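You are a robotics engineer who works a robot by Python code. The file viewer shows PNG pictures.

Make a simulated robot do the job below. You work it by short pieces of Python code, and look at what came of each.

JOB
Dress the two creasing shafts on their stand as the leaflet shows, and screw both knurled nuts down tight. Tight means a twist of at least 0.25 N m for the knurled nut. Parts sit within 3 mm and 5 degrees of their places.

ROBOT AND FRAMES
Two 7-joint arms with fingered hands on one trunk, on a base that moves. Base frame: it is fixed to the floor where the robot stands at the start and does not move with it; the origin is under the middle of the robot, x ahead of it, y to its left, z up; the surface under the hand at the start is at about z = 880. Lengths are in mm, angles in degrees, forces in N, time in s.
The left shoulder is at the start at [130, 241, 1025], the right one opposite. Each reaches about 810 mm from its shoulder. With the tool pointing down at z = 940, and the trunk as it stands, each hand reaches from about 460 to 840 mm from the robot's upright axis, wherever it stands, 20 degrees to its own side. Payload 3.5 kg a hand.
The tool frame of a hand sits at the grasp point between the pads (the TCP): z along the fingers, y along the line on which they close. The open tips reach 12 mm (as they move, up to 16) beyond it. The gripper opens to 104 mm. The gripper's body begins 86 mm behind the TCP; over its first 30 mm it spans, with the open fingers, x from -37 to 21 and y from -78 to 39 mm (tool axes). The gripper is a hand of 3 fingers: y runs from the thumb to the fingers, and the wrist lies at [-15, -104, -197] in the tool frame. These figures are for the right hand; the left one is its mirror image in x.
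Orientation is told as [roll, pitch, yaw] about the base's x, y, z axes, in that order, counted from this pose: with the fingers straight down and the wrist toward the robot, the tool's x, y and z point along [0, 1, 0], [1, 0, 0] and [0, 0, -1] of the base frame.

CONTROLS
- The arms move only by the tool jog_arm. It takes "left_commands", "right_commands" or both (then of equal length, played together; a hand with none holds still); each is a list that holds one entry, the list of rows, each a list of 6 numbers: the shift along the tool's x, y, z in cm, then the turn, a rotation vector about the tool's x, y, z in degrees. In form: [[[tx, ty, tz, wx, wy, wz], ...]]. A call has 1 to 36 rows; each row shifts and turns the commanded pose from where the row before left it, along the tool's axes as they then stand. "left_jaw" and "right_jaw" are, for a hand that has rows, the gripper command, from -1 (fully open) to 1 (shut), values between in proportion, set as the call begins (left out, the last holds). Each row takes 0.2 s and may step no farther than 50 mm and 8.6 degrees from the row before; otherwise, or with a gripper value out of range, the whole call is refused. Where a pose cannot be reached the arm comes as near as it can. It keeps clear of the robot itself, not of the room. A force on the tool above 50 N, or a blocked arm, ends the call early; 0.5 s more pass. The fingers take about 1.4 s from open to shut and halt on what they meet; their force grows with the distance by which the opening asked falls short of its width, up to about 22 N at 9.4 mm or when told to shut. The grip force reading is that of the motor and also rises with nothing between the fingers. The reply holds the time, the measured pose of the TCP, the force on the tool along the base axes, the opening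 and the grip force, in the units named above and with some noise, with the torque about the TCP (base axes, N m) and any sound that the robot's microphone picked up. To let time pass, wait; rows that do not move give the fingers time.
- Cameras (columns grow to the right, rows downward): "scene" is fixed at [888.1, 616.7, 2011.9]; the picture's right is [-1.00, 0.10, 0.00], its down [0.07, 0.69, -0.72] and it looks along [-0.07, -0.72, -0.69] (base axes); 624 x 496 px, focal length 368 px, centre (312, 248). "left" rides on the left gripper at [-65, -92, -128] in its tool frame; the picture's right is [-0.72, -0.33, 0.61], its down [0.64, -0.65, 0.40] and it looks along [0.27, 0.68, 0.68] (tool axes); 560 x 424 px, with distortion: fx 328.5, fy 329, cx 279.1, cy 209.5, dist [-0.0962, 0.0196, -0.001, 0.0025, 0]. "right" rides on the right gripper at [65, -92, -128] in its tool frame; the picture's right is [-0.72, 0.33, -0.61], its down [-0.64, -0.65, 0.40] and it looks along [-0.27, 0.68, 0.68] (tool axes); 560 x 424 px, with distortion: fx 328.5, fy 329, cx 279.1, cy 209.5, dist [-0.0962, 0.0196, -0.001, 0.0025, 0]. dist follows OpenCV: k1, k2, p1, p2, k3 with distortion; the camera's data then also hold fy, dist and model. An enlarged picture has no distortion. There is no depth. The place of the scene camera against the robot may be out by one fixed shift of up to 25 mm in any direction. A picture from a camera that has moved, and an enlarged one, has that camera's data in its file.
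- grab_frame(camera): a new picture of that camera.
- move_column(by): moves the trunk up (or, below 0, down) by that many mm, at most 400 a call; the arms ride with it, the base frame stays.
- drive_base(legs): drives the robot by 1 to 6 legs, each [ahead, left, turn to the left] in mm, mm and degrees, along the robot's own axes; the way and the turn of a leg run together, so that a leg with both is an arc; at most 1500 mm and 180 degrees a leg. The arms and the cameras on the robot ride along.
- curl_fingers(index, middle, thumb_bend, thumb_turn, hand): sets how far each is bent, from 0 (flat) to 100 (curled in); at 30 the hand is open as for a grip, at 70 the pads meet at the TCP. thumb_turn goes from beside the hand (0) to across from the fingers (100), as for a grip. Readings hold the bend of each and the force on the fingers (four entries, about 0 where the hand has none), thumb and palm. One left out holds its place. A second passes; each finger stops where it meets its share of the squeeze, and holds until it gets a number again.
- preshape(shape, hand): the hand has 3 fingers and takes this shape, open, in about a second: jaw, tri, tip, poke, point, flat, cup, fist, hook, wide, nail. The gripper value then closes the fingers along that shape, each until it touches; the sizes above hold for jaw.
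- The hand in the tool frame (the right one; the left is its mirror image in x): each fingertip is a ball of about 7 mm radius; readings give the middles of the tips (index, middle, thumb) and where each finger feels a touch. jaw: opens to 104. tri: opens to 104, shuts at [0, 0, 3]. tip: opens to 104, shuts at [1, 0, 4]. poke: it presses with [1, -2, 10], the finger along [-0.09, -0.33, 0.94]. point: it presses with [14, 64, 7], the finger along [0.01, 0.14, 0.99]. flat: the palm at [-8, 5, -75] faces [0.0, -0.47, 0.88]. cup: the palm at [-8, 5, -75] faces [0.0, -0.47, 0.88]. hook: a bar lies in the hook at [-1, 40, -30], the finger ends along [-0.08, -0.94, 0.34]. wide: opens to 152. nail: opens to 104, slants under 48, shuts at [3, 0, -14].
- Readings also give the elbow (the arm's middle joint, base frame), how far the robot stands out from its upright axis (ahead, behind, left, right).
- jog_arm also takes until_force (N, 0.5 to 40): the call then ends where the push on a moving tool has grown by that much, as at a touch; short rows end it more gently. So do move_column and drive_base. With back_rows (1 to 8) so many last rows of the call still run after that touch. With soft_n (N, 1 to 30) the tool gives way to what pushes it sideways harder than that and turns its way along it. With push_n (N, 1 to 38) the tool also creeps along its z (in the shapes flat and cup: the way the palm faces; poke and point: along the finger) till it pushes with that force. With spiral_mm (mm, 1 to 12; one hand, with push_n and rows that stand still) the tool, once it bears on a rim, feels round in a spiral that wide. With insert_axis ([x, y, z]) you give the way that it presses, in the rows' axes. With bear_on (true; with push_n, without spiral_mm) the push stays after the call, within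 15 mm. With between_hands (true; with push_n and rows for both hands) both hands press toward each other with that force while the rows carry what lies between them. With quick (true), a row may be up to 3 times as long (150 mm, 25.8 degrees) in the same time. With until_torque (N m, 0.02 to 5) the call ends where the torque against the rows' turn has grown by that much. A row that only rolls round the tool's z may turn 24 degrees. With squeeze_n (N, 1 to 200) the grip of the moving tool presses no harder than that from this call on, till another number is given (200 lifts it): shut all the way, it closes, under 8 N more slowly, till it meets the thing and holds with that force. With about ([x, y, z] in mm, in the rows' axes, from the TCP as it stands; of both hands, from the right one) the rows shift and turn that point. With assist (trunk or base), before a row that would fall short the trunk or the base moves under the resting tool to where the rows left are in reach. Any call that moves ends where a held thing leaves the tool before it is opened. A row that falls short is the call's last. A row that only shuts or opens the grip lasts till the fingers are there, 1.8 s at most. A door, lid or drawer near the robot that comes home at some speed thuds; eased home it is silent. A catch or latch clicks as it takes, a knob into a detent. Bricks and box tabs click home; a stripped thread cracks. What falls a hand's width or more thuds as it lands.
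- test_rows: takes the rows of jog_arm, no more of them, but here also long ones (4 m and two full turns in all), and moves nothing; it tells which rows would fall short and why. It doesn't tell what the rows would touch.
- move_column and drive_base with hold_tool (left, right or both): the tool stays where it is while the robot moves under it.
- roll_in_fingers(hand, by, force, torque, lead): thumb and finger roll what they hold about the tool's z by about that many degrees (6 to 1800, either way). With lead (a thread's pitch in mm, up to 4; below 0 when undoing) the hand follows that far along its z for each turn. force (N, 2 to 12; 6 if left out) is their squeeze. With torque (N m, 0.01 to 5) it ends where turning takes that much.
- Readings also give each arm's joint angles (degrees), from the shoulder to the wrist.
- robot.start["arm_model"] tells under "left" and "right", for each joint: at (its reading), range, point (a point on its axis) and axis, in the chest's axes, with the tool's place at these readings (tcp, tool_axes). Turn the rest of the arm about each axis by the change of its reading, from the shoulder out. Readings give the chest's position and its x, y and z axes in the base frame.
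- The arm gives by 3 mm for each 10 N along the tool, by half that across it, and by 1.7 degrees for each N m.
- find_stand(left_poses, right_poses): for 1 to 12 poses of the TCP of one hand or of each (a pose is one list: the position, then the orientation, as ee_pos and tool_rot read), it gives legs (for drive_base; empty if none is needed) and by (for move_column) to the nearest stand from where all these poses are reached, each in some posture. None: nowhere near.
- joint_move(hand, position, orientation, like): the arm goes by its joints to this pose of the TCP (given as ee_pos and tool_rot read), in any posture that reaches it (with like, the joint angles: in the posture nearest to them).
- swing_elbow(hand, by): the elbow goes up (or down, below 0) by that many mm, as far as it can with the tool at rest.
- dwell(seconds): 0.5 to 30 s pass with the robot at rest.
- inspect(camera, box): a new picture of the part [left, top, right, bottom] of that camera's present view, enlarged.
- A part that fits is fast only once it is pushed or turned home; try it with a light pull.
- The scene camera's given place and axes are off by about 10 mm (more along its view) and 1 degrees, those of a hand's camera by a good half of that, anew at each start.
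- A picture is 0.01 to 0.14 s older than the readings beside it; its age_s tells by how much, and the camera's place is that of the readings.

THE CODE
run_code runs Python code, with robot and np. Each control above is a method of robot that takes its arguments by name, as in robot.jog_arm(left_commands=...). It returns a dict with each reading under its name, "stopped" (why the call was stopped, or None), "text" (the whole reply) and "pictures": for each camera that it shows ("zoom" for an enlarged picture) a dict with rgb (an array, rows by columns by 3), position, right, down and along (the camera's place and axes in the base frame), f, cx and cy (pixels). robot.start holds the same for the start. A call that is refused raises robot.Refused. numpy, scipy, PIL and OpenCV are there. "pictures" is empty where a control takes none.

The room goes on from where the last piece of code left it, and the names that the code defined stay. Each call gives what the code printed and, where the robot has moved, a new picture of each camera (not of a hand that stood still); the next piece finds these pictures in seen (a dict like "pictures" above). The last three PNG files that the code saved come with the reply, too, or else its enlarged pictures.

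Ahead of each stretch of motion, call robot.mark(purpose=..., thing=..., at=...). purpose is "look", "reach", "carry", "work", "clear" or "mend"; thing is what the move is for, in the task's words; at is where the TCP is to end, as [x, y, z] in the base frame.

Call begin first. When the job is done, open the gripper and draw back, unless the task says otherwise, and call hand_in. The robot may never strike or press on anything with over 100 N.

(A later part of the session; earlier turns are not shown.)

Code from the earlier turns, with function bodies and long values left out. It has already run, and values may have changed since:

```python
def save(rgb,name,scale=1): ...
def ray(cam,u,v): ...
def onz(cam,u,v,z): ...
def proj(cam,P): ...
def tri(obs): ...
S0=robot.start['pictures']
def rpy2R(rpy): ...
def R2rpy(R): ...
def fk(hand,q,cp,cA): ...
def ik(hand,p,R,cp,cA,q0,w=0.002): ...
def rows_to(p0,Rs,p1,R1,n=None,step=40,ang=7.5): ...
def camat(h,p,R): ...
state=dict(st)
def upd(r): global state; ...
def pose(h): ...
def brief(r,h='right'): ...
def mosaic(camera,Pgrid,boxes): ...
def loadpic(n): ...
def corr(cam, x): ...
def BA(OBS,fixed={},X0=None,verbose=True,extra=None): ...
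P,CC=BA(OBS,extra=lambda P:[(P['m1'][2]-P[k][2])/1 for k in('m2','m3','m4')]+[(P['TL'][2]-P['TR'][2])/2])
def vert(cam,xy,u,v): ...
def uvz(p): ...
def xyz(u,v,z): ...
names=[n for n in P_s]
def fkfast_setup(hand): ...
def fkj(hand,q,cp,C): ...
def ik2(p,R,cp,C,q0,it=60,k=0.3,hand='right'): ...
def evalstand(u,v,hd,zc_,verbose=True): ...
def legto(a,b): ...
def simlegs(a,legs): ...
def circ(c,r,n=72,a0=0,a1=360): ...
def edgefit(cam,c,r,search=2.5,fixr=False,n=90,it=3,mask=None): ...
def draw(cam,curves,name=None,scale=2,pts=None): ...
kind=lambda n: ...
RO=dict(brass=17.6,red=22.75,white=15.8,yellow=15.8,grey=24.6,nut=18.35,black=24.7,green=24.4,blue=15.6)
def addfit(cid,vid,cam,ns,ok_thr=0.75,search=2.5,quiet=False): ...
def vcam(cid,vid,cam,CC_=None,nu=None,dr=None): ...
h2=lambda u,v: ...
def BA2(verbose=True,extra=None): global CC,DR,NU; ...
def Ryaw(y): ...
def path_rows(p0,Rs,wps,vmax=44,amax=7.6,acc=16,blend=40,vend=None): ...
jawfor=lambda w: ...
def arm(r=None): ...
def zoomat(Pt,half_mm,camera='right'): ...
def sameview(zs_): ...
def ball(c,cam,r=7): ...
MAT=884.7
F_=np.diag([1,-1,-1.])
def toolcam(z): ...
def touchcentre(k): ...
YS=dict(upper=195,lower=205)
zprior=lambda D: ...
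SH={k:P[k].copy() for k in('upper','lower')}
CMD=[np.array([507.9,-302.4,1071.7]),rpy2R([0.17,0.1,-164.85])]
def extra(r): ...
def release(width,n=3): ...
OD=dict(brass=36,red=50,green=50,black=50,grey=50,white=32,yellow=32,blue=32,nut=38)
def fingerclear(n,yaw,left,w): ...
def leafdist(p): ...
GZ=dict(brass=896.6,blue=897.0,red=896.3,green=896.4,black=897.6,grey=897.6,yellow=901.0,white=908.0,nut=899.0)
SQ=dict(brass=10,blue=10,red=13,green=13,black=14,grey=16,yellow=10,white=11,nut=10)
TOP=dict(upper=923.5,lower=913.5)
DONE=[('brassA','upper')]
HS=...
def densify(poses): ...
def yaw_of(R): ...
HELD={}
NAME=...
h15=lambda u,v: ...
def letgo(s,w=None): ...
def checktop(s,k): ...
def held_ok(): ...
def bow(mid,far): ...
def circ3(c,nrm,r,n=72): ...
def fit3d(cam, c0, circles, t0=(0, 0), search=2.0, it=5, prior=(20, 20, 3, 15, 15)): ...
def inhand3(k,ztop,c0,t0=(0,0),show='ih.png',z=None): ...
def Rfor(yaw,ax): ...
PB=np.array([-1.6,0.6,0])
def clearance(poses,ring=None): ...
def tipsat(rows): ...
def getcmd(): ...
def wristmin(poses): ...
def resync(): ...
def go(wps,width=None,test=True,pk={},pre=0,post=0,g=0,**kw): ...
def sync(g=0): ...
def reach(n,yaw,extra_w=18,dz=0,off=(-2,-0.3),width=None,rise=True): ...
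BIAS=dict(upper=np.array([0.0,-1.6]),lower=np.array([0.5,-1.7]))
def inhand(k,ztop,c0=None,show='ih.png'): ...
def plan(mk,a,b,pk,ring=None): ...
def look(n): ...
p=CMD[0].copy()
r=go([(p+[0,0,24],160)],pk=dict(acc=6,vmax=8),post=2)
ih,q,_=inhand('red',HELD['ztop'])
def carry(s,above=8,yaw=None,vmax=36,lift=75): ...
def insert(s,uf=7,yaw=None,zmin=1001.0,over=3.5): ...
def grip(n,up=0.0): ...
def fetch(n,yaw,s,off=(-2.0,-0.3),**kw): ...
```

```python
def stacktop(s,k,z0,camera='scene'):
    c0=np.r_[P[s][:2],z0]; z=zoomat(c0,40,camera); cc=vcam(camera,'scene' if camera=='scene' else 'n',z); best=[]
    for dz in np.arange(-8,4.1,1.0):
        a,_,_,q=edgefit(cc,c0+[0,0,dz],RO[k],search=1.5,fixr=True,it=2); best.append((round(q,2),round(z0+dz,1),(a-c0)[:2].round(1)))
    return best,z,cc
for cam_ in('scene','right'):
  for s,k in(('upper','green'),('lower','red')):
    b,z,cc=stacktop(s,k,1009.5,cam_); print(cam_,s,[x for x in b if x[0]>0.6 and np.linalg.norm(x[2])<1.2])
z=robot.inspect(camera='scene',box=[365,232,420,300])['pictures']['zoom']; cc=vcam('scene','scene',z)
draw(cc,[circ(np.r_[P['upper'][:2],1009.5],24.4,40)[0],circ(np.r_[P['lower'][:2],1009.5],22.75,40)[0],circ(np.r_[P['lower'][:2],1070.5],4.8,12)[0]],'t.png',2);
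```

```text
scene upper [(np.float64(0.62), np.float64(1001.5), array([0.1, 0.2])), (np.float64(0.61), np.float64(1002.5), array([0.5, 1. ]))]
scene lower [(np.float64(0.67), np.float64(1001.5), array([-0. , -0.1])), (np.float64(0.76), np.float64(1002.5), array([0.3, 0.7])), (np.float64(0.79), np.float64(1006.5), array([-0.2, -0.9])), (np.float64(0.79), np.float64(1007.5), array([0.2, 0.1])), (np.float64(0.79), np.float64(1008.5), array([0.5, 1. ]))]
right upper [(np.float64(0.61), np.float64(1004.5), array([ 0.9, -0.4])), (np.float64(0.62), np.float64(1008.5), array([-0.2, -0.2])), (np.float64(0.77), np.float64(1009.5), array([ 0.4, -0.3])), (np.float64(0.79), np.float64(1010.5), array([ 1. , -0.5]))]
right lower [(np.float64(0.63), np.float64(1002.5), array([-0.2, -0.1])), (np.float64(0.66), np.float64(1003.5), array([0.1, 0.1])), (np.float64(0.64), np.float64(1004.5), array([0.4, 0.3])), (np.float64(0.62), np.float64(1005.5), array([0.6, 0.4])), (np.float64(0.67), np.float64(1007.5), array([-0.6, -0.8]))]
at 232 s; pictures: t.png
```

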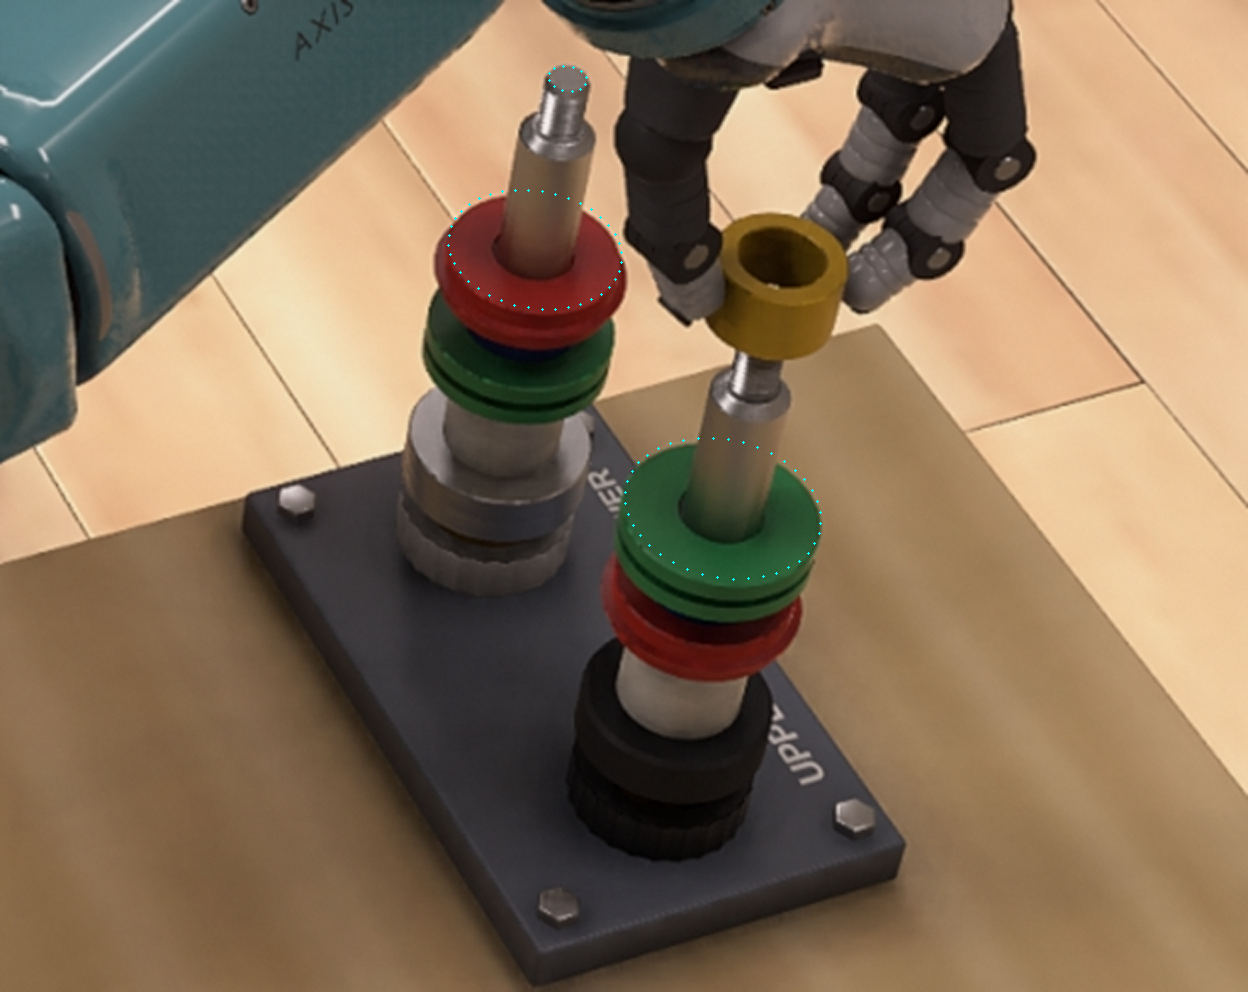

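```python
TOP['upper']=TOP['lower']=1005.5
if insert('upper',over=2.5):
    letgo('upper'); 
    print(fetch('yellowA',150,'lower',off=(-3.0,-0.3)))
```

```text
t 236.0 stopped None | pos [509.9, -307.6, 1020.2] rot [-0.2, -0.3, -164.8] F [1.1, 0.4, 5.7] T [0.0, 0.03, 0.01] w 25.3 grip 10.5
z above seat -0.9 ring-shaft [-0.4 -2.1] [5.3, 4.2, 0.1, 0.0, 9.6, 0.0] [[4.2, 11.9, 3.8], [-9.9, 13.6, 3.2], [-0.9, -15.6, 2.5]]
t 238.2 stopped None | pos [509.9, -307.6, 1020.7] rot [-0.1, -0.2, -164.8] F [-0.4, 0.1, -0.3] T [0.01, 0.01, 0.0] w 48.8 grip 0.2
top ring seen [-1.3  1.6  0. ] q 0.56
plan ((25.0, 'upper', array([ 526., -295., 1106.])), (258, 350), 19, (0.65, 0, 0.2))
t 242.5 stopped None | pos [861.5, -62.1, 900.4] rot [-0.2, 0.0, 150.1] F [0.0, -0.6, 0.0] T [-0.03, 0.0, -0.05] w 49.3 grip 0.0
q [105.3, 133.3, -123.3, 118.0, 81.4, -34.6, -16.8] elbow [1141.1, -289.7, 1199.7] tips [[5.6, 31.4, 4.5], [-11.0, 32.8, 4.1], [-0.4, -33.8, 3.4]] ff [0.0, 0.1, 0.0, 0.0, 0.0, 0.1] chest [762.2, -620.9, 1249.5]
seen [0.7 0.9 0. ] q 0.89 in tool [-4.5 -1.1 -4.3]
t 245.2 stopped None | pos [861.7, -61.9, 900.7] rot [-0.2, 0.0, 150.1] F [-1.1, 0.6, -0.5] T [0.0, 0.04, 0.0] w 24.9 grip 7.0
[3.5, 2.5, 0.0, 0.0, 5.9, 0.0] [[7.3, 18.7, 4.5], [-10.6, 20.0, 4.7], [0.2, -21.5, 3.3]] [[4.1, 14.6, 4.5], [-9.0, 14.7, 3.5], [-2.1, -14.9, 3.0]]
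in hand flat [-2.1  0.1 -4. ] q 0.83 | 3d [-1.9  0.2 -4. ] tilt [-1.  -1.5] q 0.79
plan ((29.9, 'lower', array([ 542., -390., 1116.])), (257, 346), 21, (0.5, -90, 0.05))
t 249.8 stopped None | pos [536.0, -402.7, 1094.3] rot [0.1, 0.1, -145.0] F [-0.6, 0.4, 0.2] T [0.01, -0.03, -0.03] w 25.5 grip 6.8
[3.4, 3.2, 0.0, 0.0, 5.8, 0.1] [[3.3, 14.1, 4.4], [-9.1, 15.2, 4.5], [-2.2, -15.3, 1.7]] [790.1, -112.3, 1283.9]
in hand flat [-3.1  0.1 -4. ] q 0.83 | 3d [-3.   0.2 -3.9] tilt [ 1.4 -0.5] q 0.81
ring - shaft [-0.7 -1.1  7.8] meas-cmd [-0.4 -1.  -0.2]
True
at 250 s; pictures: scene, right, top.png, ih.png
```

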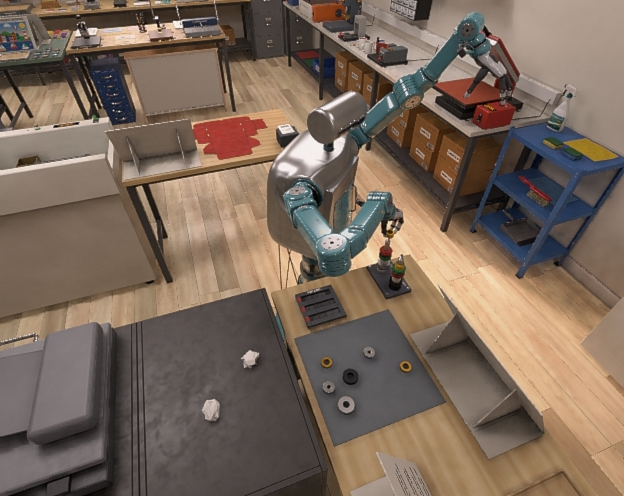

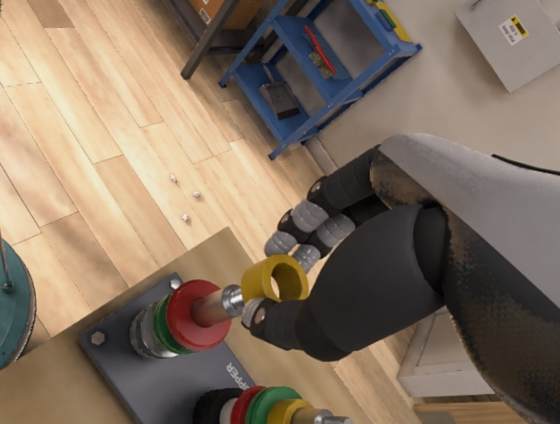

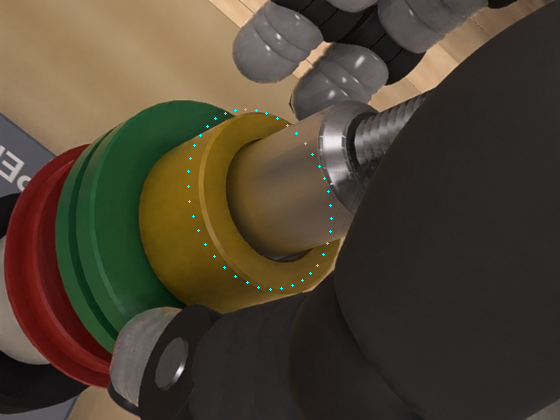

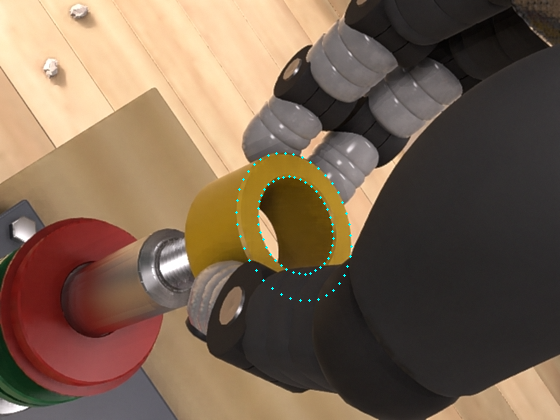

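```python
if insert('lower',over=2.0):
    letgo('lower'); 
    print(fetch('blackB',150,'upper',off=(-2.5,-0.3)))
```

```text
t 253.9 stopped None | pos [538.4, -403.1, 1022.0] rot [0.0, -0.2, -145.0] F [0.8, -1.8, 4.5] T [0.02, 0.04, 0.02] w 25.7 grip 9.9
z above seat 0.5 ring-shaft [ 1.6 -1.5] [5.4, 4.6, 0.0, 0.0, 8.1, 0.0] [[2.9, 13.4, 4.4], [-9.5, 14.7, 3.2], [-1.4, -14.8, 3.5]]
t 255.7 stopped None | pos [538.5, -403.1, 1022.0] rot [0.0, 0.1, -145.0] F [0.3, -1.0, -0.2] T [-0.02, 0.01, 0.01] w 48.8 grip 0.0
top ring seen [-2.   0.9  0. ] q 0.54
plan ((25.9, 'lower', array([ 546., -383., 1107.])), (260, 438), 20, (0.5, 0, 0.2))
t 260.2 stopped None | pos [738.7, 46.9, 898.1] rot [-0.1, -0.1, 150.2] F [0.0, 0.2, -0.1] T [-0.02, 0.01, -0.01] w 65.8 grip 0.0
q [89.7, 96.8, -114.6, 94.1, 91.8, -22.7, -5.1] elbow [1024.2, -145.8, 1235.0] tips [[6.2, 41.4, 3.5], [-11.3, 41.2, 4.3], [0.1, -41.4, 2.8]] ff [0.0, 0.0, 0.0, 0.0, 0.0, 0.0] chest [762.3, -621.1, 1249.5]
seen [-0.6  1.   0. ] q 0.87 in tool [-2.9  0.2 -2.1]
t 261.9 stopped None | pos [739.1, 46.9, 898.0] rot [-0.1, -0.1, 150.2] F [-0.7, 0.4, 0.2] T [0.01, 0.02, 0.01] w 42.3 grip 13.9
[7.9, 4.7, 0.0, 0.0, 12.6, 0.1] [[6.5, 27.4, 3.7], [-10.9, 28.9, 3.6], [0.2, -29.0, 3.2]] [[5.0, 22.5, 4.3], [-9.9, 22.9, 3.0], [-0.7, -23.5, 3.4]]
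in hand flat [-1.3  0.8 -2.2] q 0.93 | 3d [ 0.  -0.8 -4.4] tilt [-0.8 -2.3] q 0.76
plan ((30.0, 'upper', array([ 517., -295., 1114.])), (276, 435), 19, (0.25, 0, 0.5))
t 264.7 stopped stopped in row 12 (right hand): the held thing left the tool; the commanded pose is now the measured one | pos [615.2, -147.6, 1078.6] rot [-0.3, 0.0, 166.2] F [-0.1, 0.1, 0.0] T [0.02, 0.0, -0.01] w 15.9 grip 0.0
resync [ 612.8 -148.1 1079.2] [ -0.4   0.1 166.4]
  >> heard: thud
  >> stopped in row 12 (right hand): the held thing left the tool; the commanded pose is now the measured one
[0.0, 0.1, 0.0, 0.0, 0.1, 0.0] None [992.3, -132.1, 1251.6]
Traceback (most recent call last):
  File "code65", line 4, in <module>
    print(fetch('blackB',150,'upper',off=(-2.5,-0.3)))
          ~~~~~^^^^^^^^^^^^^^^^^^^^^^^^^^^^^^^^^^^^^^
  File "code62", line 32, in fetch
    carry(s);
    ~~~~~^^^
  File "code61", line 9, in carry
    if r['stopped']: raise RuntimeError('stopped')
                     ^^^^^^^^^^^^^^^^^^^^^^^^^^^^^
RuntimeError: stopped
at 265 s; pictures: scene, right, top.png, ih.png
```

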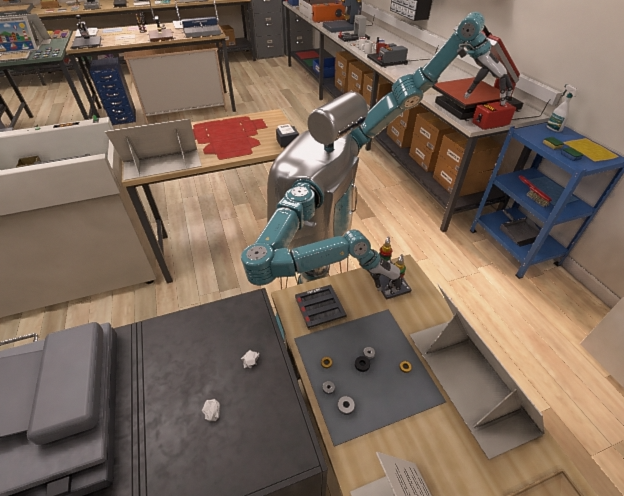

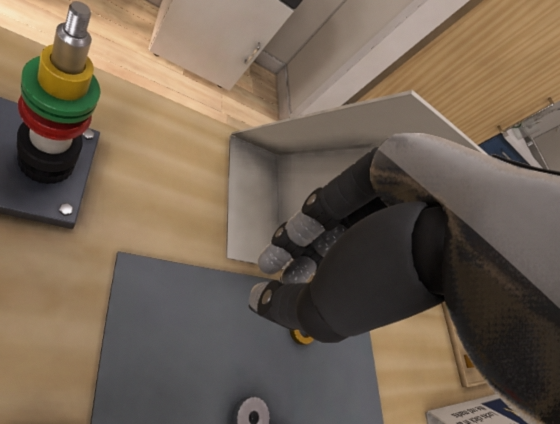

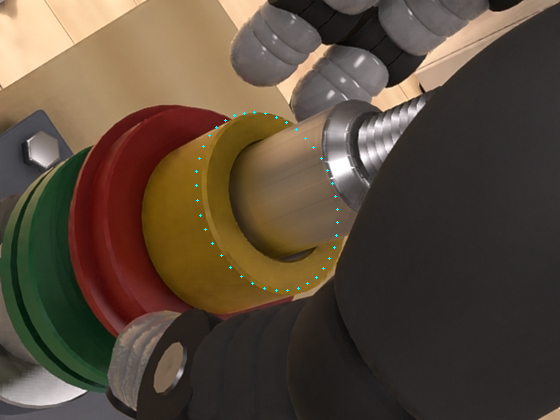

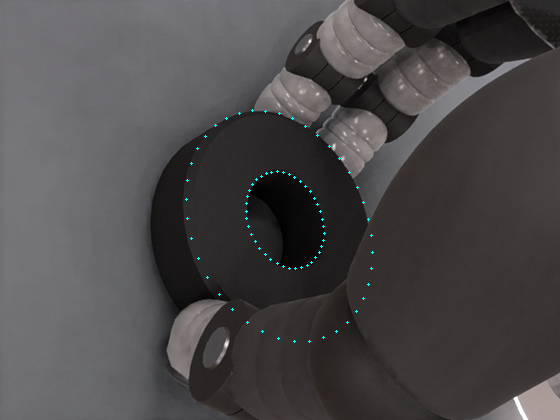

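```python
z=robot.inspect(camera='scene',box=[290,300,450,450])['pictures']['zoom']; save(z['rgb'],'m.png',1.3)
scc=vcam('scene','scene',S0['scene']); g0=onz(scc,363,363,900.2); print(g0)
z2=zoomat(g0,60,'scene'); c2=vcam('scene','scene',z2)
best=max([(edgefit(c2,g0+[dx,dy,0],24.7,search=3,fixr=True)) for dx in(-4,0,4) for dy in(-4,0,4)],key=lambda e:e[3]); b=best[0]; print('rim',best)
b,_,_,q=edgefit(c2,b,10.4,search=1.5,fixr=True); print('bore',b,q)
draw(c2,[circ(b,10.4,30)[0],circ(b,24.7,40)[0],circ(P['nutA']-PB,18.35,40)[0]],'t2.png',2)
for n in names:
    if n not in [d[0] for d in DONE] and n!='blackB':
        zz=zoomat(P[n],35,'scene'); cc=vcam('scene','scene',zz); e,_,_,q=edgefit(cc,P[n]-PB,6.3 if kind(n)=='nut' else 10.4,search=2.5,fixr=True); print(n,e-P[n]+PB,'%.2f'%q)
```

```text
[694.4   8.6 900.2]
rim (array([696.2,   8.6, 900.2]), 24.7, np.float64(0.20908615518127505), np.float64(0.8666666666666667))
bore [695.9   7.8 900.2] 0.9111111111111111
nutA [-0.2 -0.2  0. ] 1.00
brassC [-0. -0.  0.] 0.99
brassD [-0.  0.  0.] 0.90
nutB [-0.1 -0.   0. ] 1.00
greyB [-0.1 -0.   0. ] 0.91
at 265 s; pictures: m.png, t2.png
```

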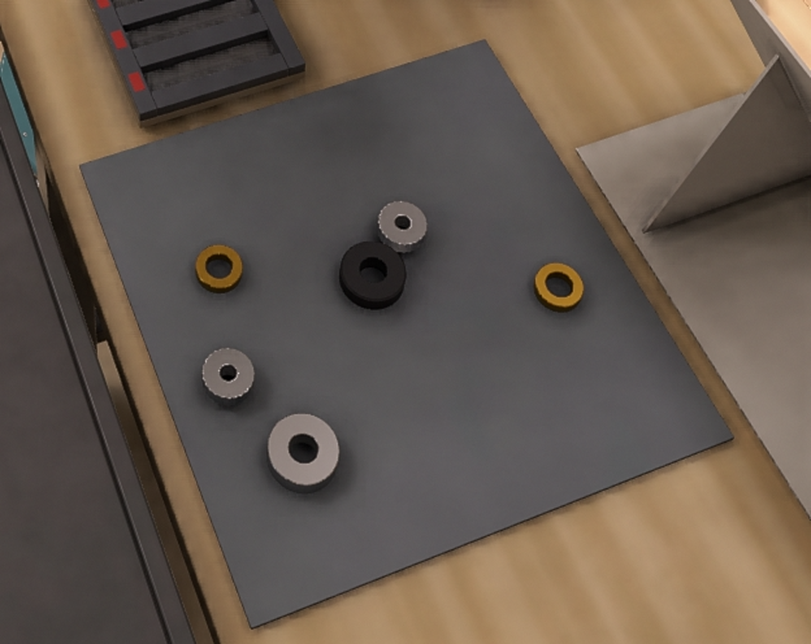

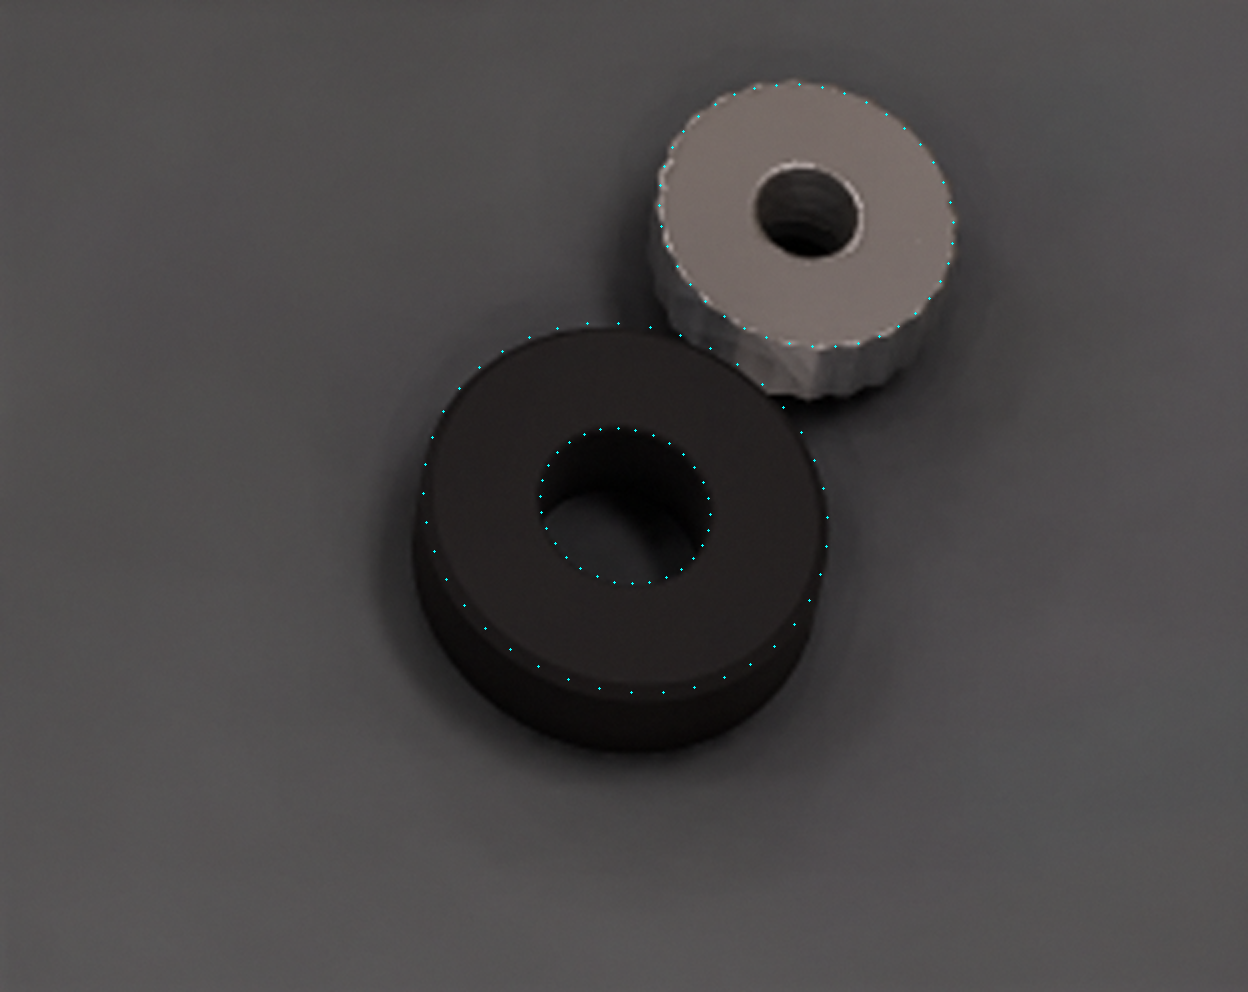

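```python
P['blackB']=np.array([696.0,8.1,900.2])+PB+[0,0.5,0]; SQ['black']=12; SQ['grey']=14
R=Ryaw(142); g=np.r_[P['blackB'][:2],GZ['black']]-R@np.array([-0.5,-0.3,0])
robot.mark(purpose='mend',thing='black roller that slipped',at=[float(x) for x in g])
r=go([(g+[0,0,95],142,60),(g,142)],width=68,pk=dict(acc=13,vend=5,vmax=40)); arm()
t=look('blackB')
if np.linalg.norm(t[:2]-[-0.5,-0.3])<3.5: grip('blackB')
```

```text
t 268.1 stopped None | pos [695.6, 9.4, 897.3] rot [0.2, -0.1, 142.3] F [0.2, -0.1, -0.1] T [0.01, 0.01, -0.01] w 69.0 grip 0.1
q [80.2, 93.6, -105.6, 105.2, 54.0, -27.8, 42.8] elbow [1010.1, -135.6, 1235.9] tips [[5.5, 40.6, 4.3], [-11.3, 41.4, 3.8], [0.3, -42.2, 3.5]] ff [0.0, 0.1, 0.0, 0.1, 0.0, 0.1] chest [761.8, -621.2, 1247.2]
seen [-0.4  1.8  0. ] q 0.77 in tool [-0.3  2.2 -2.9]
t 270.1 stopped None | pos [695.7, 9.5, 897.4] rot [0.2, -0.1, 142.3] F [0.6, -0.3, 0.3] T [0.0, 0.04, 0.01] w 39.8 grip 12.0
[7.7, 4.3, 0.0, 0.0, 11.9, 0.0] [[7.2, 27.5, 4.1], [-11.0, 24.8, 3.8], [-0.2, -30.1, 3.6]] [[6.0, 23.3, 3.8], [-9.2, 20.1, 4.2], [1.5, -25.1, 3.0]]
in hand flat [ 3.  -0.4 -2.8] q 0.88 | 3d [ 4.1 -1.7 -4.7] tilt [-0.  -2.1] q 0.76
at 270 s; pictures: scene, right, ih.png
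```

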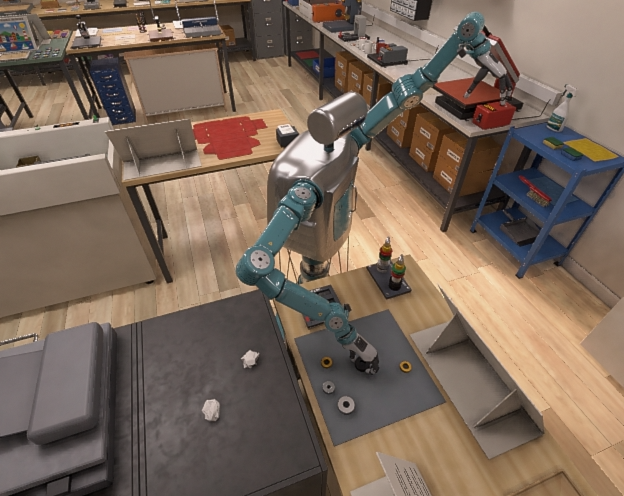

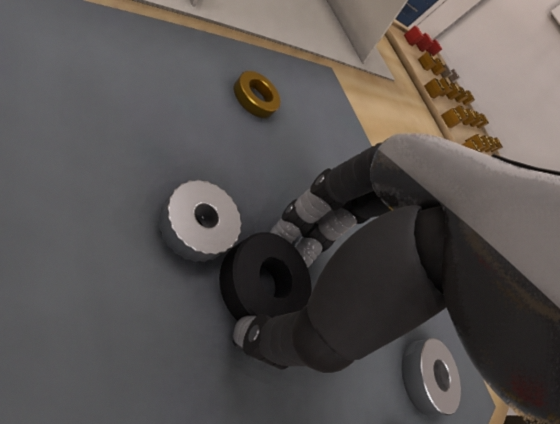

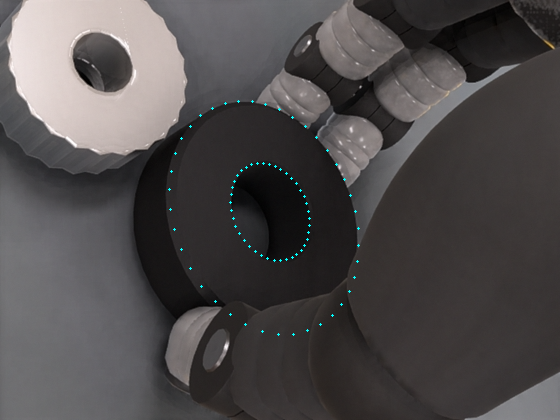

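```python
def carry(s,above=8,yaw=None,vmax=34,lift=48,away=(0,0)):
    k=HELD['k']; yaw=YS[s] if yaw is None else yaw; R=Ryaw(yaw); ih=HELD['ih']; p=CMD[0]; y0=yaw_of(CMD[1]); pk=dict(acc=7,vend=7,vmax=vmax,amax=5.5)
    h=SH[s]-R@np.r_[ih[:2],0]+np.r_[BIAS[s]*0.5,HELD['zbot']+above]; zc_=max(h[2]+20,SH[s][2]+HELD['zbot']+30); best=None
    for low in([650,-130],[620,-140],[680,-150],[640,-170],[600,-160]):
        if np.linalg.norm(np.array(low)-p[:2])<60: continue
        for pre in([560,-230],[580,-240],[560,-260],[540,-240],[590,-270]):
            for fr in(0.55,0.4,0.25,0.1):
                wps=[(p+np.r_[away,lift],y0,18),(np.r_[low,p[2]+lift+8],yaw+(y0-yaw)*fr,60),(np.r_[pre,zc_],yaw+(y0-yaw)*fr*0.3,45),(np.r_[h[:2],zc_],yaw,16),(h,yaw)]
                rows,poses=path_rows(CMD[0],CMD[1],wps,**pk); wm=wristmin(poses)
                if wm[0]<250 or len(rows)>36: continue
                cost=len(rows)+(0.55-fr)*2+max(0,262-wm[0])*0.1
                if best is not None and cost>=best[0]: continue
                c=clearance(densify(poses),(OD[k]/2,HELD['zbot'])); cost+=max(0,26-c[0])*0.3
                if c[0]>18 and (best is None or cost<best[0]): best=(cost,wps,c,wm,len(rows),(low,pre,fr))
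    print('plan',best[2:]); wps=best[1]
    robot.mark(purpose='carry',thing=NAME[k]+' onto the '+s.upper()+' shaft',at=[float(h[0]),float(h[1]),float(max(1001,TOP[s]+HELD['zbot']))])
    r=go(wps,pk=pk); extra(r); print(r['right_finger forces'],r.get('right_touch'),r['right_elbow'])
    if r['stopped']: raise RuntimeError('stopped')
    ih2,q,z=inhand(k,HELD['ztop'],ih[:2]); HELD['ih0']=ih
    if q>0.55: HELD['ih']=ih2
    HELD['q']=q
    pm,Rm=pose('right'); print('ring - shaft',(pm+Rm@np.r_[HELD['ih'][:2],HELD['zbot']]-SH[s]),'meas-cmd',pm-CMD[0])
carry('upper',away=(4,5))
```

```text
plan ((28.5, 'upper', array([ 517., -290., 1112.])), (277, 396), 19, ([650, -130], [560, -230], 0.55))
t 274.2 stopped None | pos [508.6, -300.4, 1092.1] rot [-0.2, -0.1, -165.1] F [0.5, 0.3, -0.7] T [-0.02, -0.02, -0.01] w 39.8 grip 12.0
[7.6, 4.4, 0.0, 0.1, 11.7, 0.1] [[5.8, 23.1, 4.1], [-9.2, 20.1, 3.9], [1.1, -26.8, 3.0]] [834.8, -102.4, 1264.0]
in hand flat [ 3.3 -0.7 -2.8] q 0.85 | 3d [ 4.8 -3.  -5.9] tilt [ 0.3 -2.2] q 0.78
ring - shaft [ 0.1 -0.5  8.9] meas-cmd [-0.2  0.4  0.9]
at 274 s; pictures: scene, right, ih.png
```

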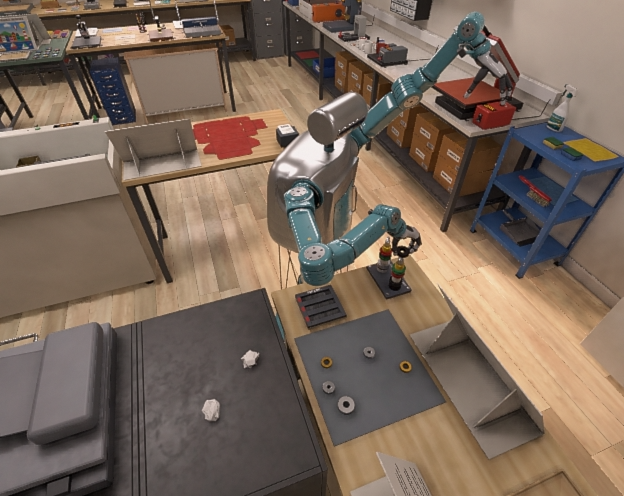

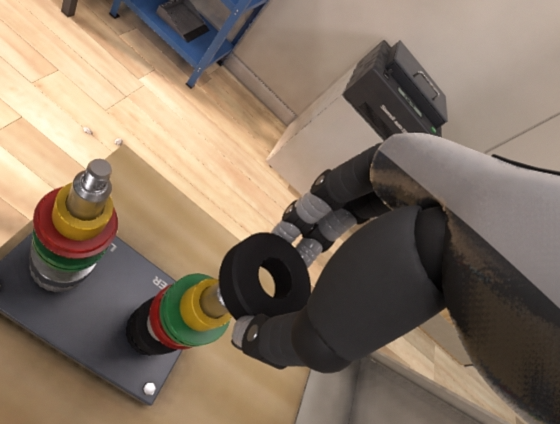

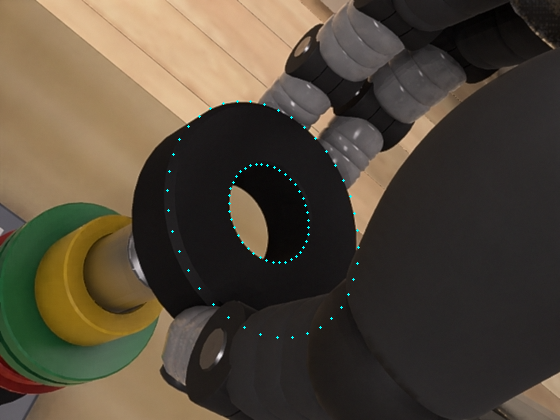

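```python
def fetch(n,yaw,s,off=(-1.0,-0.3),**kw):
    t,q=reach(n,yaw,off=off,**kw)
    if np.linalg.norm(t[:2]-off)>4.5 or t[0]>1.5: print('OFF'); return False
    up=GZ[kind(n)]-pose('right')[0][2]
    grip(n,up=float(up) if (up>0.8 and GZ[kind(n)]<900) else 0.0)
    f=state['right_finger forces']
    if not held_ok() or min(f[0],f[1])<1.5 or abs(HELD['ih'][0])>4: print('GRIP DOUBTFUL'); return False
    carry(s); 
    return held_ok() and np.linalg.norm(HELD['ih']-HELD['ih0'])<2 and HELD['q']>0.7
if insert('upper',over=2.0):
    letgo('upper',w=70); 
    print(fetch('greyB',162,'lower'))
```

```text
t 276.5 stopped stopped in row 9 (right hand): the force on the tool changed by as much as was asked; the commanded pose now lies on the row's line, as far along as the tool got | pos [509.1, -302.6, 1061.4] rot [-0.1, -0.3, -165.2] F [-1.8, -0.3, 0.9] T [0.0, 0.01, 0.0] w 39.9 grip 12.3
resync [ 509.2 -301.3 1061. ] [  -0.    -0.1 -165. ]
z above seat 23.2 ring-shaft [ 0.6 -2.8] [8.2, 4.9, 0.1, 0.0, 11.3, 0.0] [[4.8, 22.6, 3.8], [-9.4, 20.3, 4.0], [0.4, -24.4, 2.5]]
t 278.4 stopped None | pos [508.9, -301.1, 1037.2] rot [-0.1, -0.3, -165.2] F [0.4, 0.7, 4.6] T [0.01, -0.02, 0.01] w 39.9 grip 12.3
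z above seat -1.0 ring-shaft [ 0.4 -1.3] [7.8, 4.4, 0.1, 0.0, 12.4, 0.0] [[5.3, 22.7, 4.2], [-8.8, 19.4, 3.0], [1.0, -25.1, 3.8]]
t 280.2 stopped None | pos [509.0, -301.1, 1037.1] rot [0.0, -0.2, -165.2] F [-0.4, -0.3, 0.4] T [0.05, -0.02, 0.02] w 71.1 grip 0.1
top ring seen [-0.9  0.6  0. ] q 0.53
plan ((27.0, 'upper', array([ 513., -293., 1102.])), (296, 543), 20, (0.35, 0, 0.5))
t 284.6 stopped None | pos [768.5, 136.3, 898.0] rot [-0.1, 0.0, 162.1] F [0.8, 0.5, -0.1] T [-0.01, -0.01, -0.01] w 69.2 grip 0.1
q [74.1, 83.3, -101.7, 54.4, 148.6, -41.6, -70.9] elbow [961.5, -115.3, 1215.1] tips [[5.7, 41.5, 4.6], [-10.5, 41.9, 4.2], [-0.2, -41.7, 2.4]] ff [0.1, 0.1, 0.1, 0.0, 0.1, 0.0] chest [761.1, -621.3, 1246.8]
seen [-1.   0.9  0. ] q 0.80 in tool [-2.   1.6 -2.3]
t 286.7 stopped None | pos [768.3, 136.5, 897.8] rot [-0.1, 0.1, 162.1] F [-0.9, -0.9, -0.2] T [0.02, 0.02, 0.02] w 40.8 grip 14.1
[8.3, 4.7, 0.0, 0.0, 12.6, 0.0] [[5.1, 26.7, 4.6], [-11.5, 26.7, 3.4], [0.2, -29.9, 2.9]] [[4.5, 22.9, 4.5], [-10.1, 23.3, 3.5], [0.0, -25.4, 2.8]]
in hand flat [ 0.5 -0.7 -2.5] q 0.80 | 3d [ 1.8 -2.4 -5. ] tilt [0.2 0.2] q 0.81
plan ((28.8, 'lower', array([ 536., -386., 1112.])), (267, 541), 25, ([650, -130], [560, -230], 0.55))
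t 292.1 stopped None | pos [533.9, -400.2, 1091.4] rot [0.2, 0.0, -144.9] F [0.6, 0.4, -1.5] T [0.0, 0.0, -0.07] w 39.7 grip 14.2
[6.3, 7.1, 0.0, 0.1, 12.9, 0.1] [[5.3, 21.2, 4.1], [-10.5, 22.9, 3.8], [-1.3, -25.0, 2.9]] [783.4, -110.1, 1252.9]
in hand flat [-3.8 -3.  -2.5] q 0.83 | 3d [-3.6 -3.2 -2.6] tilt [ 4.  -1.2] q 0.72
ring - shaft [-0.7  3.7  7.8] meas-cmd [-0.4 -0.2 -0.2]
False
at 292 s; pictures: scene, right, top.png, ih.png
```

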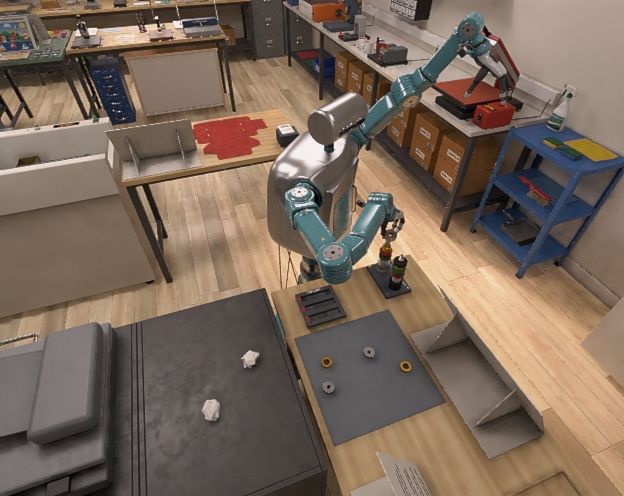

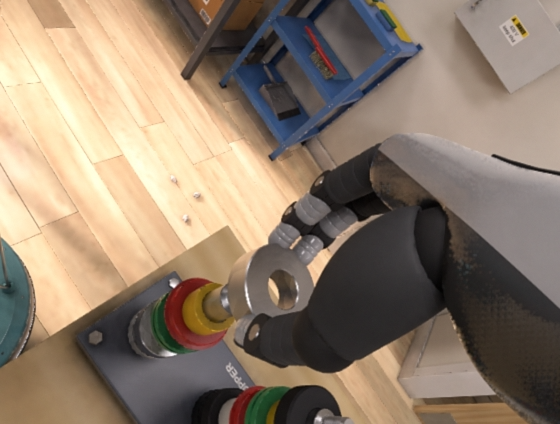

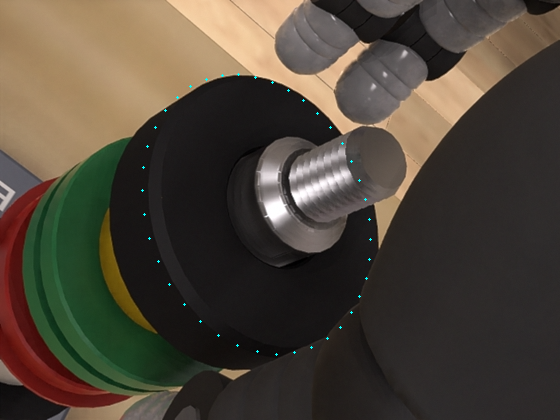

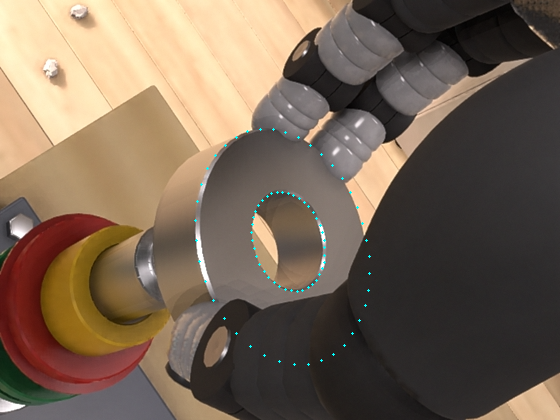

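```python
z=robot.inspect(camera='right',box=[205,225,345,350])['pictures']['zoom']; c=toolcam(z)
res=[]
for t0 in[(4,-1),(8,0),(8,5),(12,3),(4,-6),(10,-5)]:
    for zt in(-2.5,0):
        uvc=proj(c,F_@np.array([-3.8,-3.0,-2.5]))[0]; c0=onz(c,*uvc,-zt)
        x,n_,q=fit3d(c,c0,[(0,10.4,0),(0,24.7,0),(15.7,24.9,1)],t0=(-t0[0],t0[1]),search=1.5,it=5)
        res.append((q,x,n_))
res.sort(key=lambda e:-e[0])
for q,x,n_ in res[:5]:
    top=F_@x[:3]; ax=-(F_@n_); print('top',top,'axis',np.degrees(ax[:2]),'mid',top+ax*8,'q %.2f'%q)
q,x,n_=res[0]; draw(c,[circ3(x[:3]-dz*n_,n_,r,50)[0] for dz,r in[(0,10.4),(0,24.7),(15.7,24.9)]],'ih.png',2); print(state['right_fingertips'])
```

```text
top [-5.4 -0.7  1.1] axis [4.6 0.1] mid [-4.7 -0.7  9.1] q 0.72
top [-5.4 -0.7  1.1] axis [4.6 0.1] mid [-4.7 -0.7  9.1] q 0.72
top [-5.2 -0.9  0.8] axis [4.7 0.1] mid [-4.5 -0.9  8.8] q 0.71
top [-5.4 -0.6  1.3] axis [5.  0.5] mid [-4.7 -0.5  9.3] q 0.71
top [-5.2 -0.9  0.9] axis [4.7 0.1] mid [-4.6 -0.9  8.9] q 0.71
[[5.2, 25.7, 4.1], [-11.7, 26.6, 3.8], [0.2, -29.9, 2.9]]
at 292 s; pictures: ih.png
```

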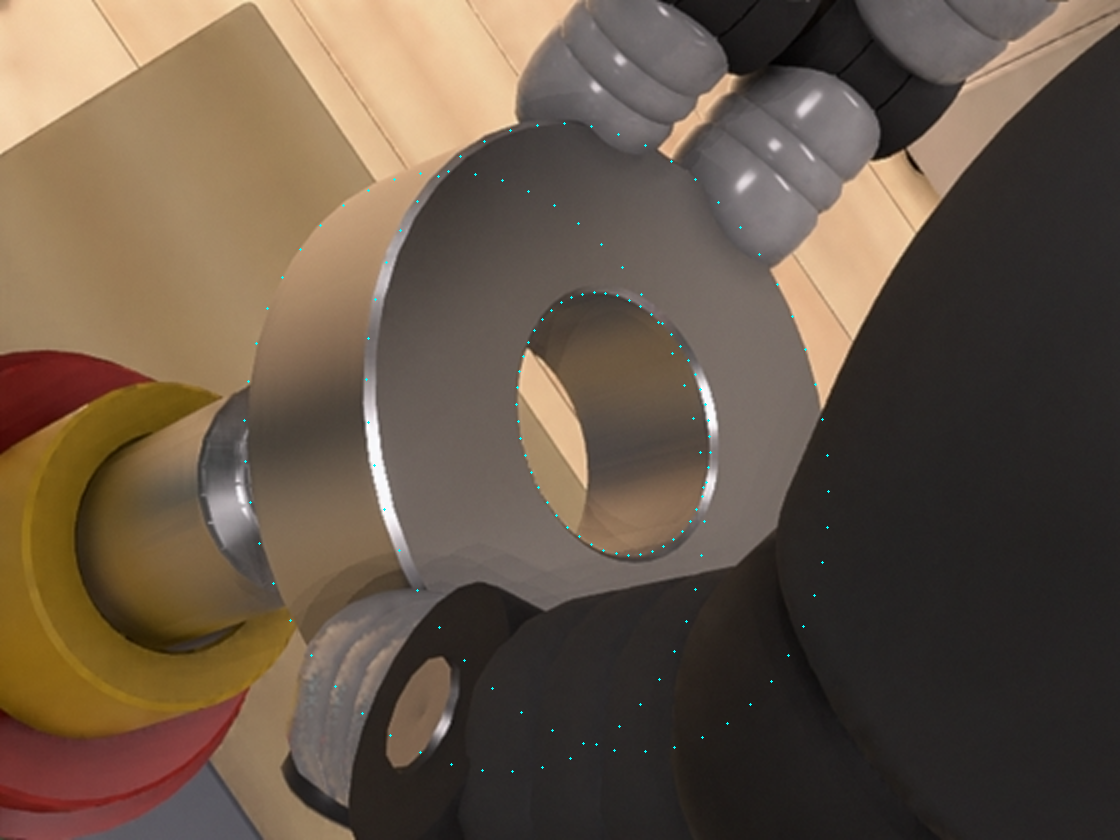

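```python
q,x,n_=res[0]; top=F_@x[:3]; ax=-(F_@n_)
HELD.update(ih=top,ax=ax,ztop=top[2],zbot=top[2]+15.5)
def insert(s,uf=7,yaw=None,zmin=1001.0,over=2.0,first=4):
    k=HELD['k']; yaw=YS[s] if yaw is None else yaw; ax=HELD.get('ax',np.array([0,0,1.])); R=Rfor(yaw,ax)
    b=R@(HELD['ih']+ax*(HELD['zbot']-HELD['ztop'])); zb=-b[2]
    c=SH[s]-b+np.r_[BIAS[s],0]
    zseat=TOP[s]+zb; zend=max(zmin,zseat-over); zgoal=max(zmin+.5,zseat)
    for att in range(3):
        z1=min(CMD[0][2]-min(first,(CMD[0][2]-zend)/2),SH[s][2]+zb+3)
        r=go([(np.r_[c[:2],z1],R,2),(np.r_[c[:2],zend],R)],pk=dict(acc=4,vmax=5,amax=2.5,vend=1.0),until_force=uf); 
        pm,Rm=pose('right'); F=np.array(r['right_ft_force']); extra(r)
        print('z above seat %.1f'%(pm[2]-zseat),'ring-shaft',(pm+Rm@R.T@b-SH[s])[:2],r['right_finger forces'],r.get('right_touch'))
        if pm[2]<zgoal+3: return True
        if pm[2]-zb>SH[s][2]-4 or F[2]>9 or not held_ok(): return False
        c[:2]+=np.clip(F[:2]*0.35,-2,2)
    return False
ok=insert('lower',first=1); print(ok)
if ok: letgo('lower',w=74)
```

```text
t 295.4 stopped None | pos [537.8, -407.4, 1042.0] rot [-4.5, -0.1, -144.9] F [-1.0, 0.3, 2.2] T [-0.03, -0.04, 0.02] w 40.1 grip 13.8
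z above seat 0.3 ring-shaft [ 0.3 -3.4] [6.1, 7.6, 0.0, 0.0, 13.2, 0.0] [[3.6, 21.4, 4.2], [-9.7, 22.6, 3.2], [0.4, -24.5, 2.8]]
True
t 297.4 stopped None | pos [537.9, -407.3, 1042.4] rot [-4.5, 0.0, -144.9] F [0.4, -0.2, 0.7] T [0.04, -0.02, 0.02] w 75.1 grip 0.1
top ring seen [-1.5 -0.2  0. ] q 0.72
at 297 s; pictures: scene, right, top.png
```

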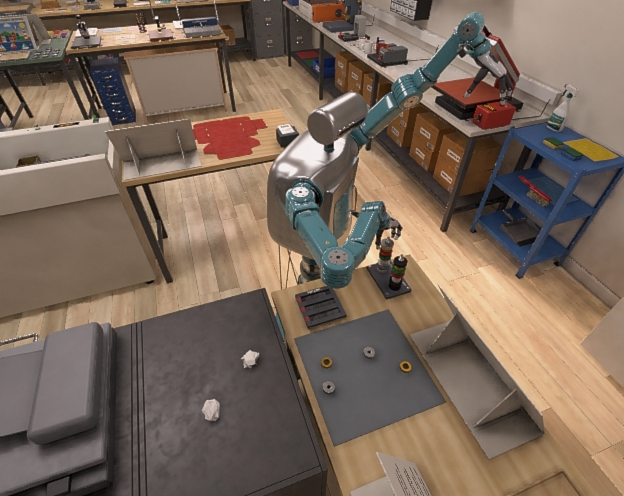

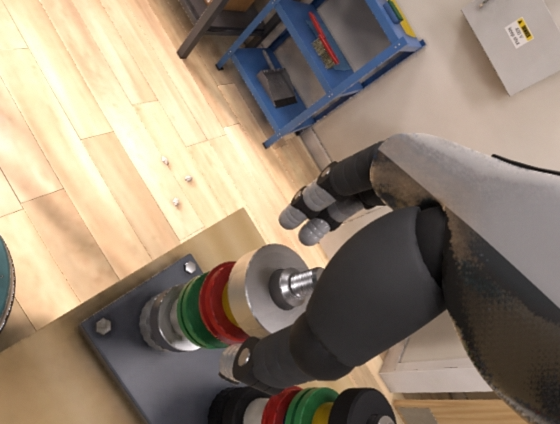

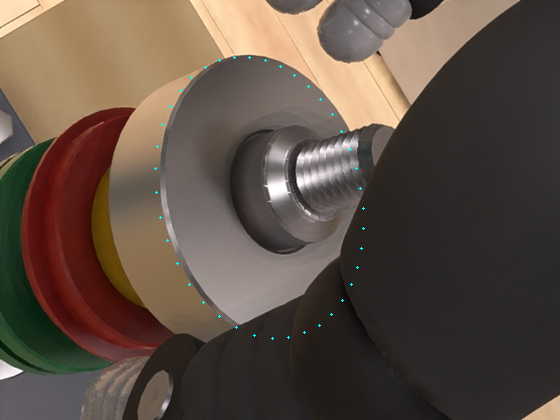

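```python
GZ['brass']=896.5; SQ['brass']=9
def clearance(poses,ring=None):
    best=(999,)
    for p,R in poses:
        sp=[(p+R@np.array(c,float),r_) for c,r_ in HS]
        for s in SH:
            if np.linalg.norm((p-SH[s])[:2])<13: continue
            ss=sp+([(p+R@np.array([ring[0]*np.cos(a),ring[0]*np.sin(a),ring[1]]),0) for a in np.arange(0,6.3,.5)]+[(p+R@[0,0,ring[1]],0)] if ring else [])
            for c,r_ in ss:
                d=np.hypot(max(0,np.linalg.norm((c-SH[s])[:2])-(25 if c[2]-r_<TOP[s] else 10)),max(0,c[2]-SH[s][2]))-r_
                if d<best[0]: best=(round(float(d),1),s,p.round())
        for c,r_ in sp:
            d=leafdist(c)-r_
            if d<best[0]: best=(round(float(d),1),'leaflet',p.round())
    return best
print(fetch('brassD',160,'upper',off=(-0.8,-0.3)))
```

```text
plan ((24.4, 'upper', array([ 563., -280., 1103.])), (249, 484), 18, (0.35, 30, 0.5))
t 301.4 stopped None | pos [555.3, 29.7, 897.4] rot [0.0, -0.2, 160.3] F [0.3, -0.5, -0.7] T [0.0, -0.04, 0.01] w 53.2 grip 0.0
q [74.1, 69.6, -90.2, 79.3, 85.9, -31.6, 0.7] elbow [892.0, -103.7, 1199.2] tips [[5.6, 33.7, 3.9], [-11.1, 34.3, 3.8], [-0.6, -33.7, 3.4]] ff [0.0, 0.1, 0.0, 0.0, 0.0, 0.1] chest [761.8, -620.6, 1247.5]
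seen [-0.4 -1.3  0. ] q 0.90 in tool [ 0.7 -0.1  2.9]
t 304.2 stopped None | pos [555.7, 29.8, 897.8] rot [0.0, -0.2, 160.3] F [-0.3, 0.1, -0.3] T [0.0, 0.01, -0.04] w 27.8 grip 8.1
[4.4, 2.5, 0.0, 0.1, 6.6, 0.1] [[6.0, 21.1, 3.6], [-10.8, 18.2, 4.5], [0.2, -24.5, 3.2]] [[6.3, 16.5, 3.5], [-7.1, 12.6, 4.1], [0.2, -18.8, 4.3]]
in hand flat [ 2.7 -1.6  3.3] q 0.92 | 3d [ 4.6 -4.2 -0.7] tilt [ 0.2 -1.8] q 0.86
plan ((28.6, 'upper', array([ 516., -290., 1112.])), (290, 482), 19, ([620, -140], [560, -230], 0.55))
t 305.6 stopped stopped in row 5 (right hand): the held thing left the tool; the commanded pose is now the measured one | pos [558.3, 17.5, 942.6] rot [0.0, -0.1, 161.4] F [-0.6, 0.7, 0.0] T [0.0, 0.03, 0.02] w 11.1 grip 0.1
resync [559.4  17.8 943. ] [ -0.1  -0.3 161.1]
  >> stopped in row 5 (right hand): the held thing left the tool; the commanded pose is now the measured one
[0.0, 0.1, 0.0, 0.0, 0.0, 0.0] None [914.8, -101.6, 1211.3]
Traceback (most recent call last):
  File "code72", line 17, in <module>
    print(fetch('brassD',160,'upper',off=(-0.8,-0.3)))
          ~~~~~^^^^^^^^^^^^^^^^^^^^^^^^^^^^^^^^^^^^^^
  File "code69", line 9, in fetch
    carry(s);
    ~~~~~^^^
  File "code68", line 19, in carry
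    if r['stopped']: raise RuntimeError('stopped')
                     ^^^^^^^^^^^^^^^^^^^^^^^^^^^^^
RuntimeError: stopped
at 306 s; pictures: scene, right, ih.png
```

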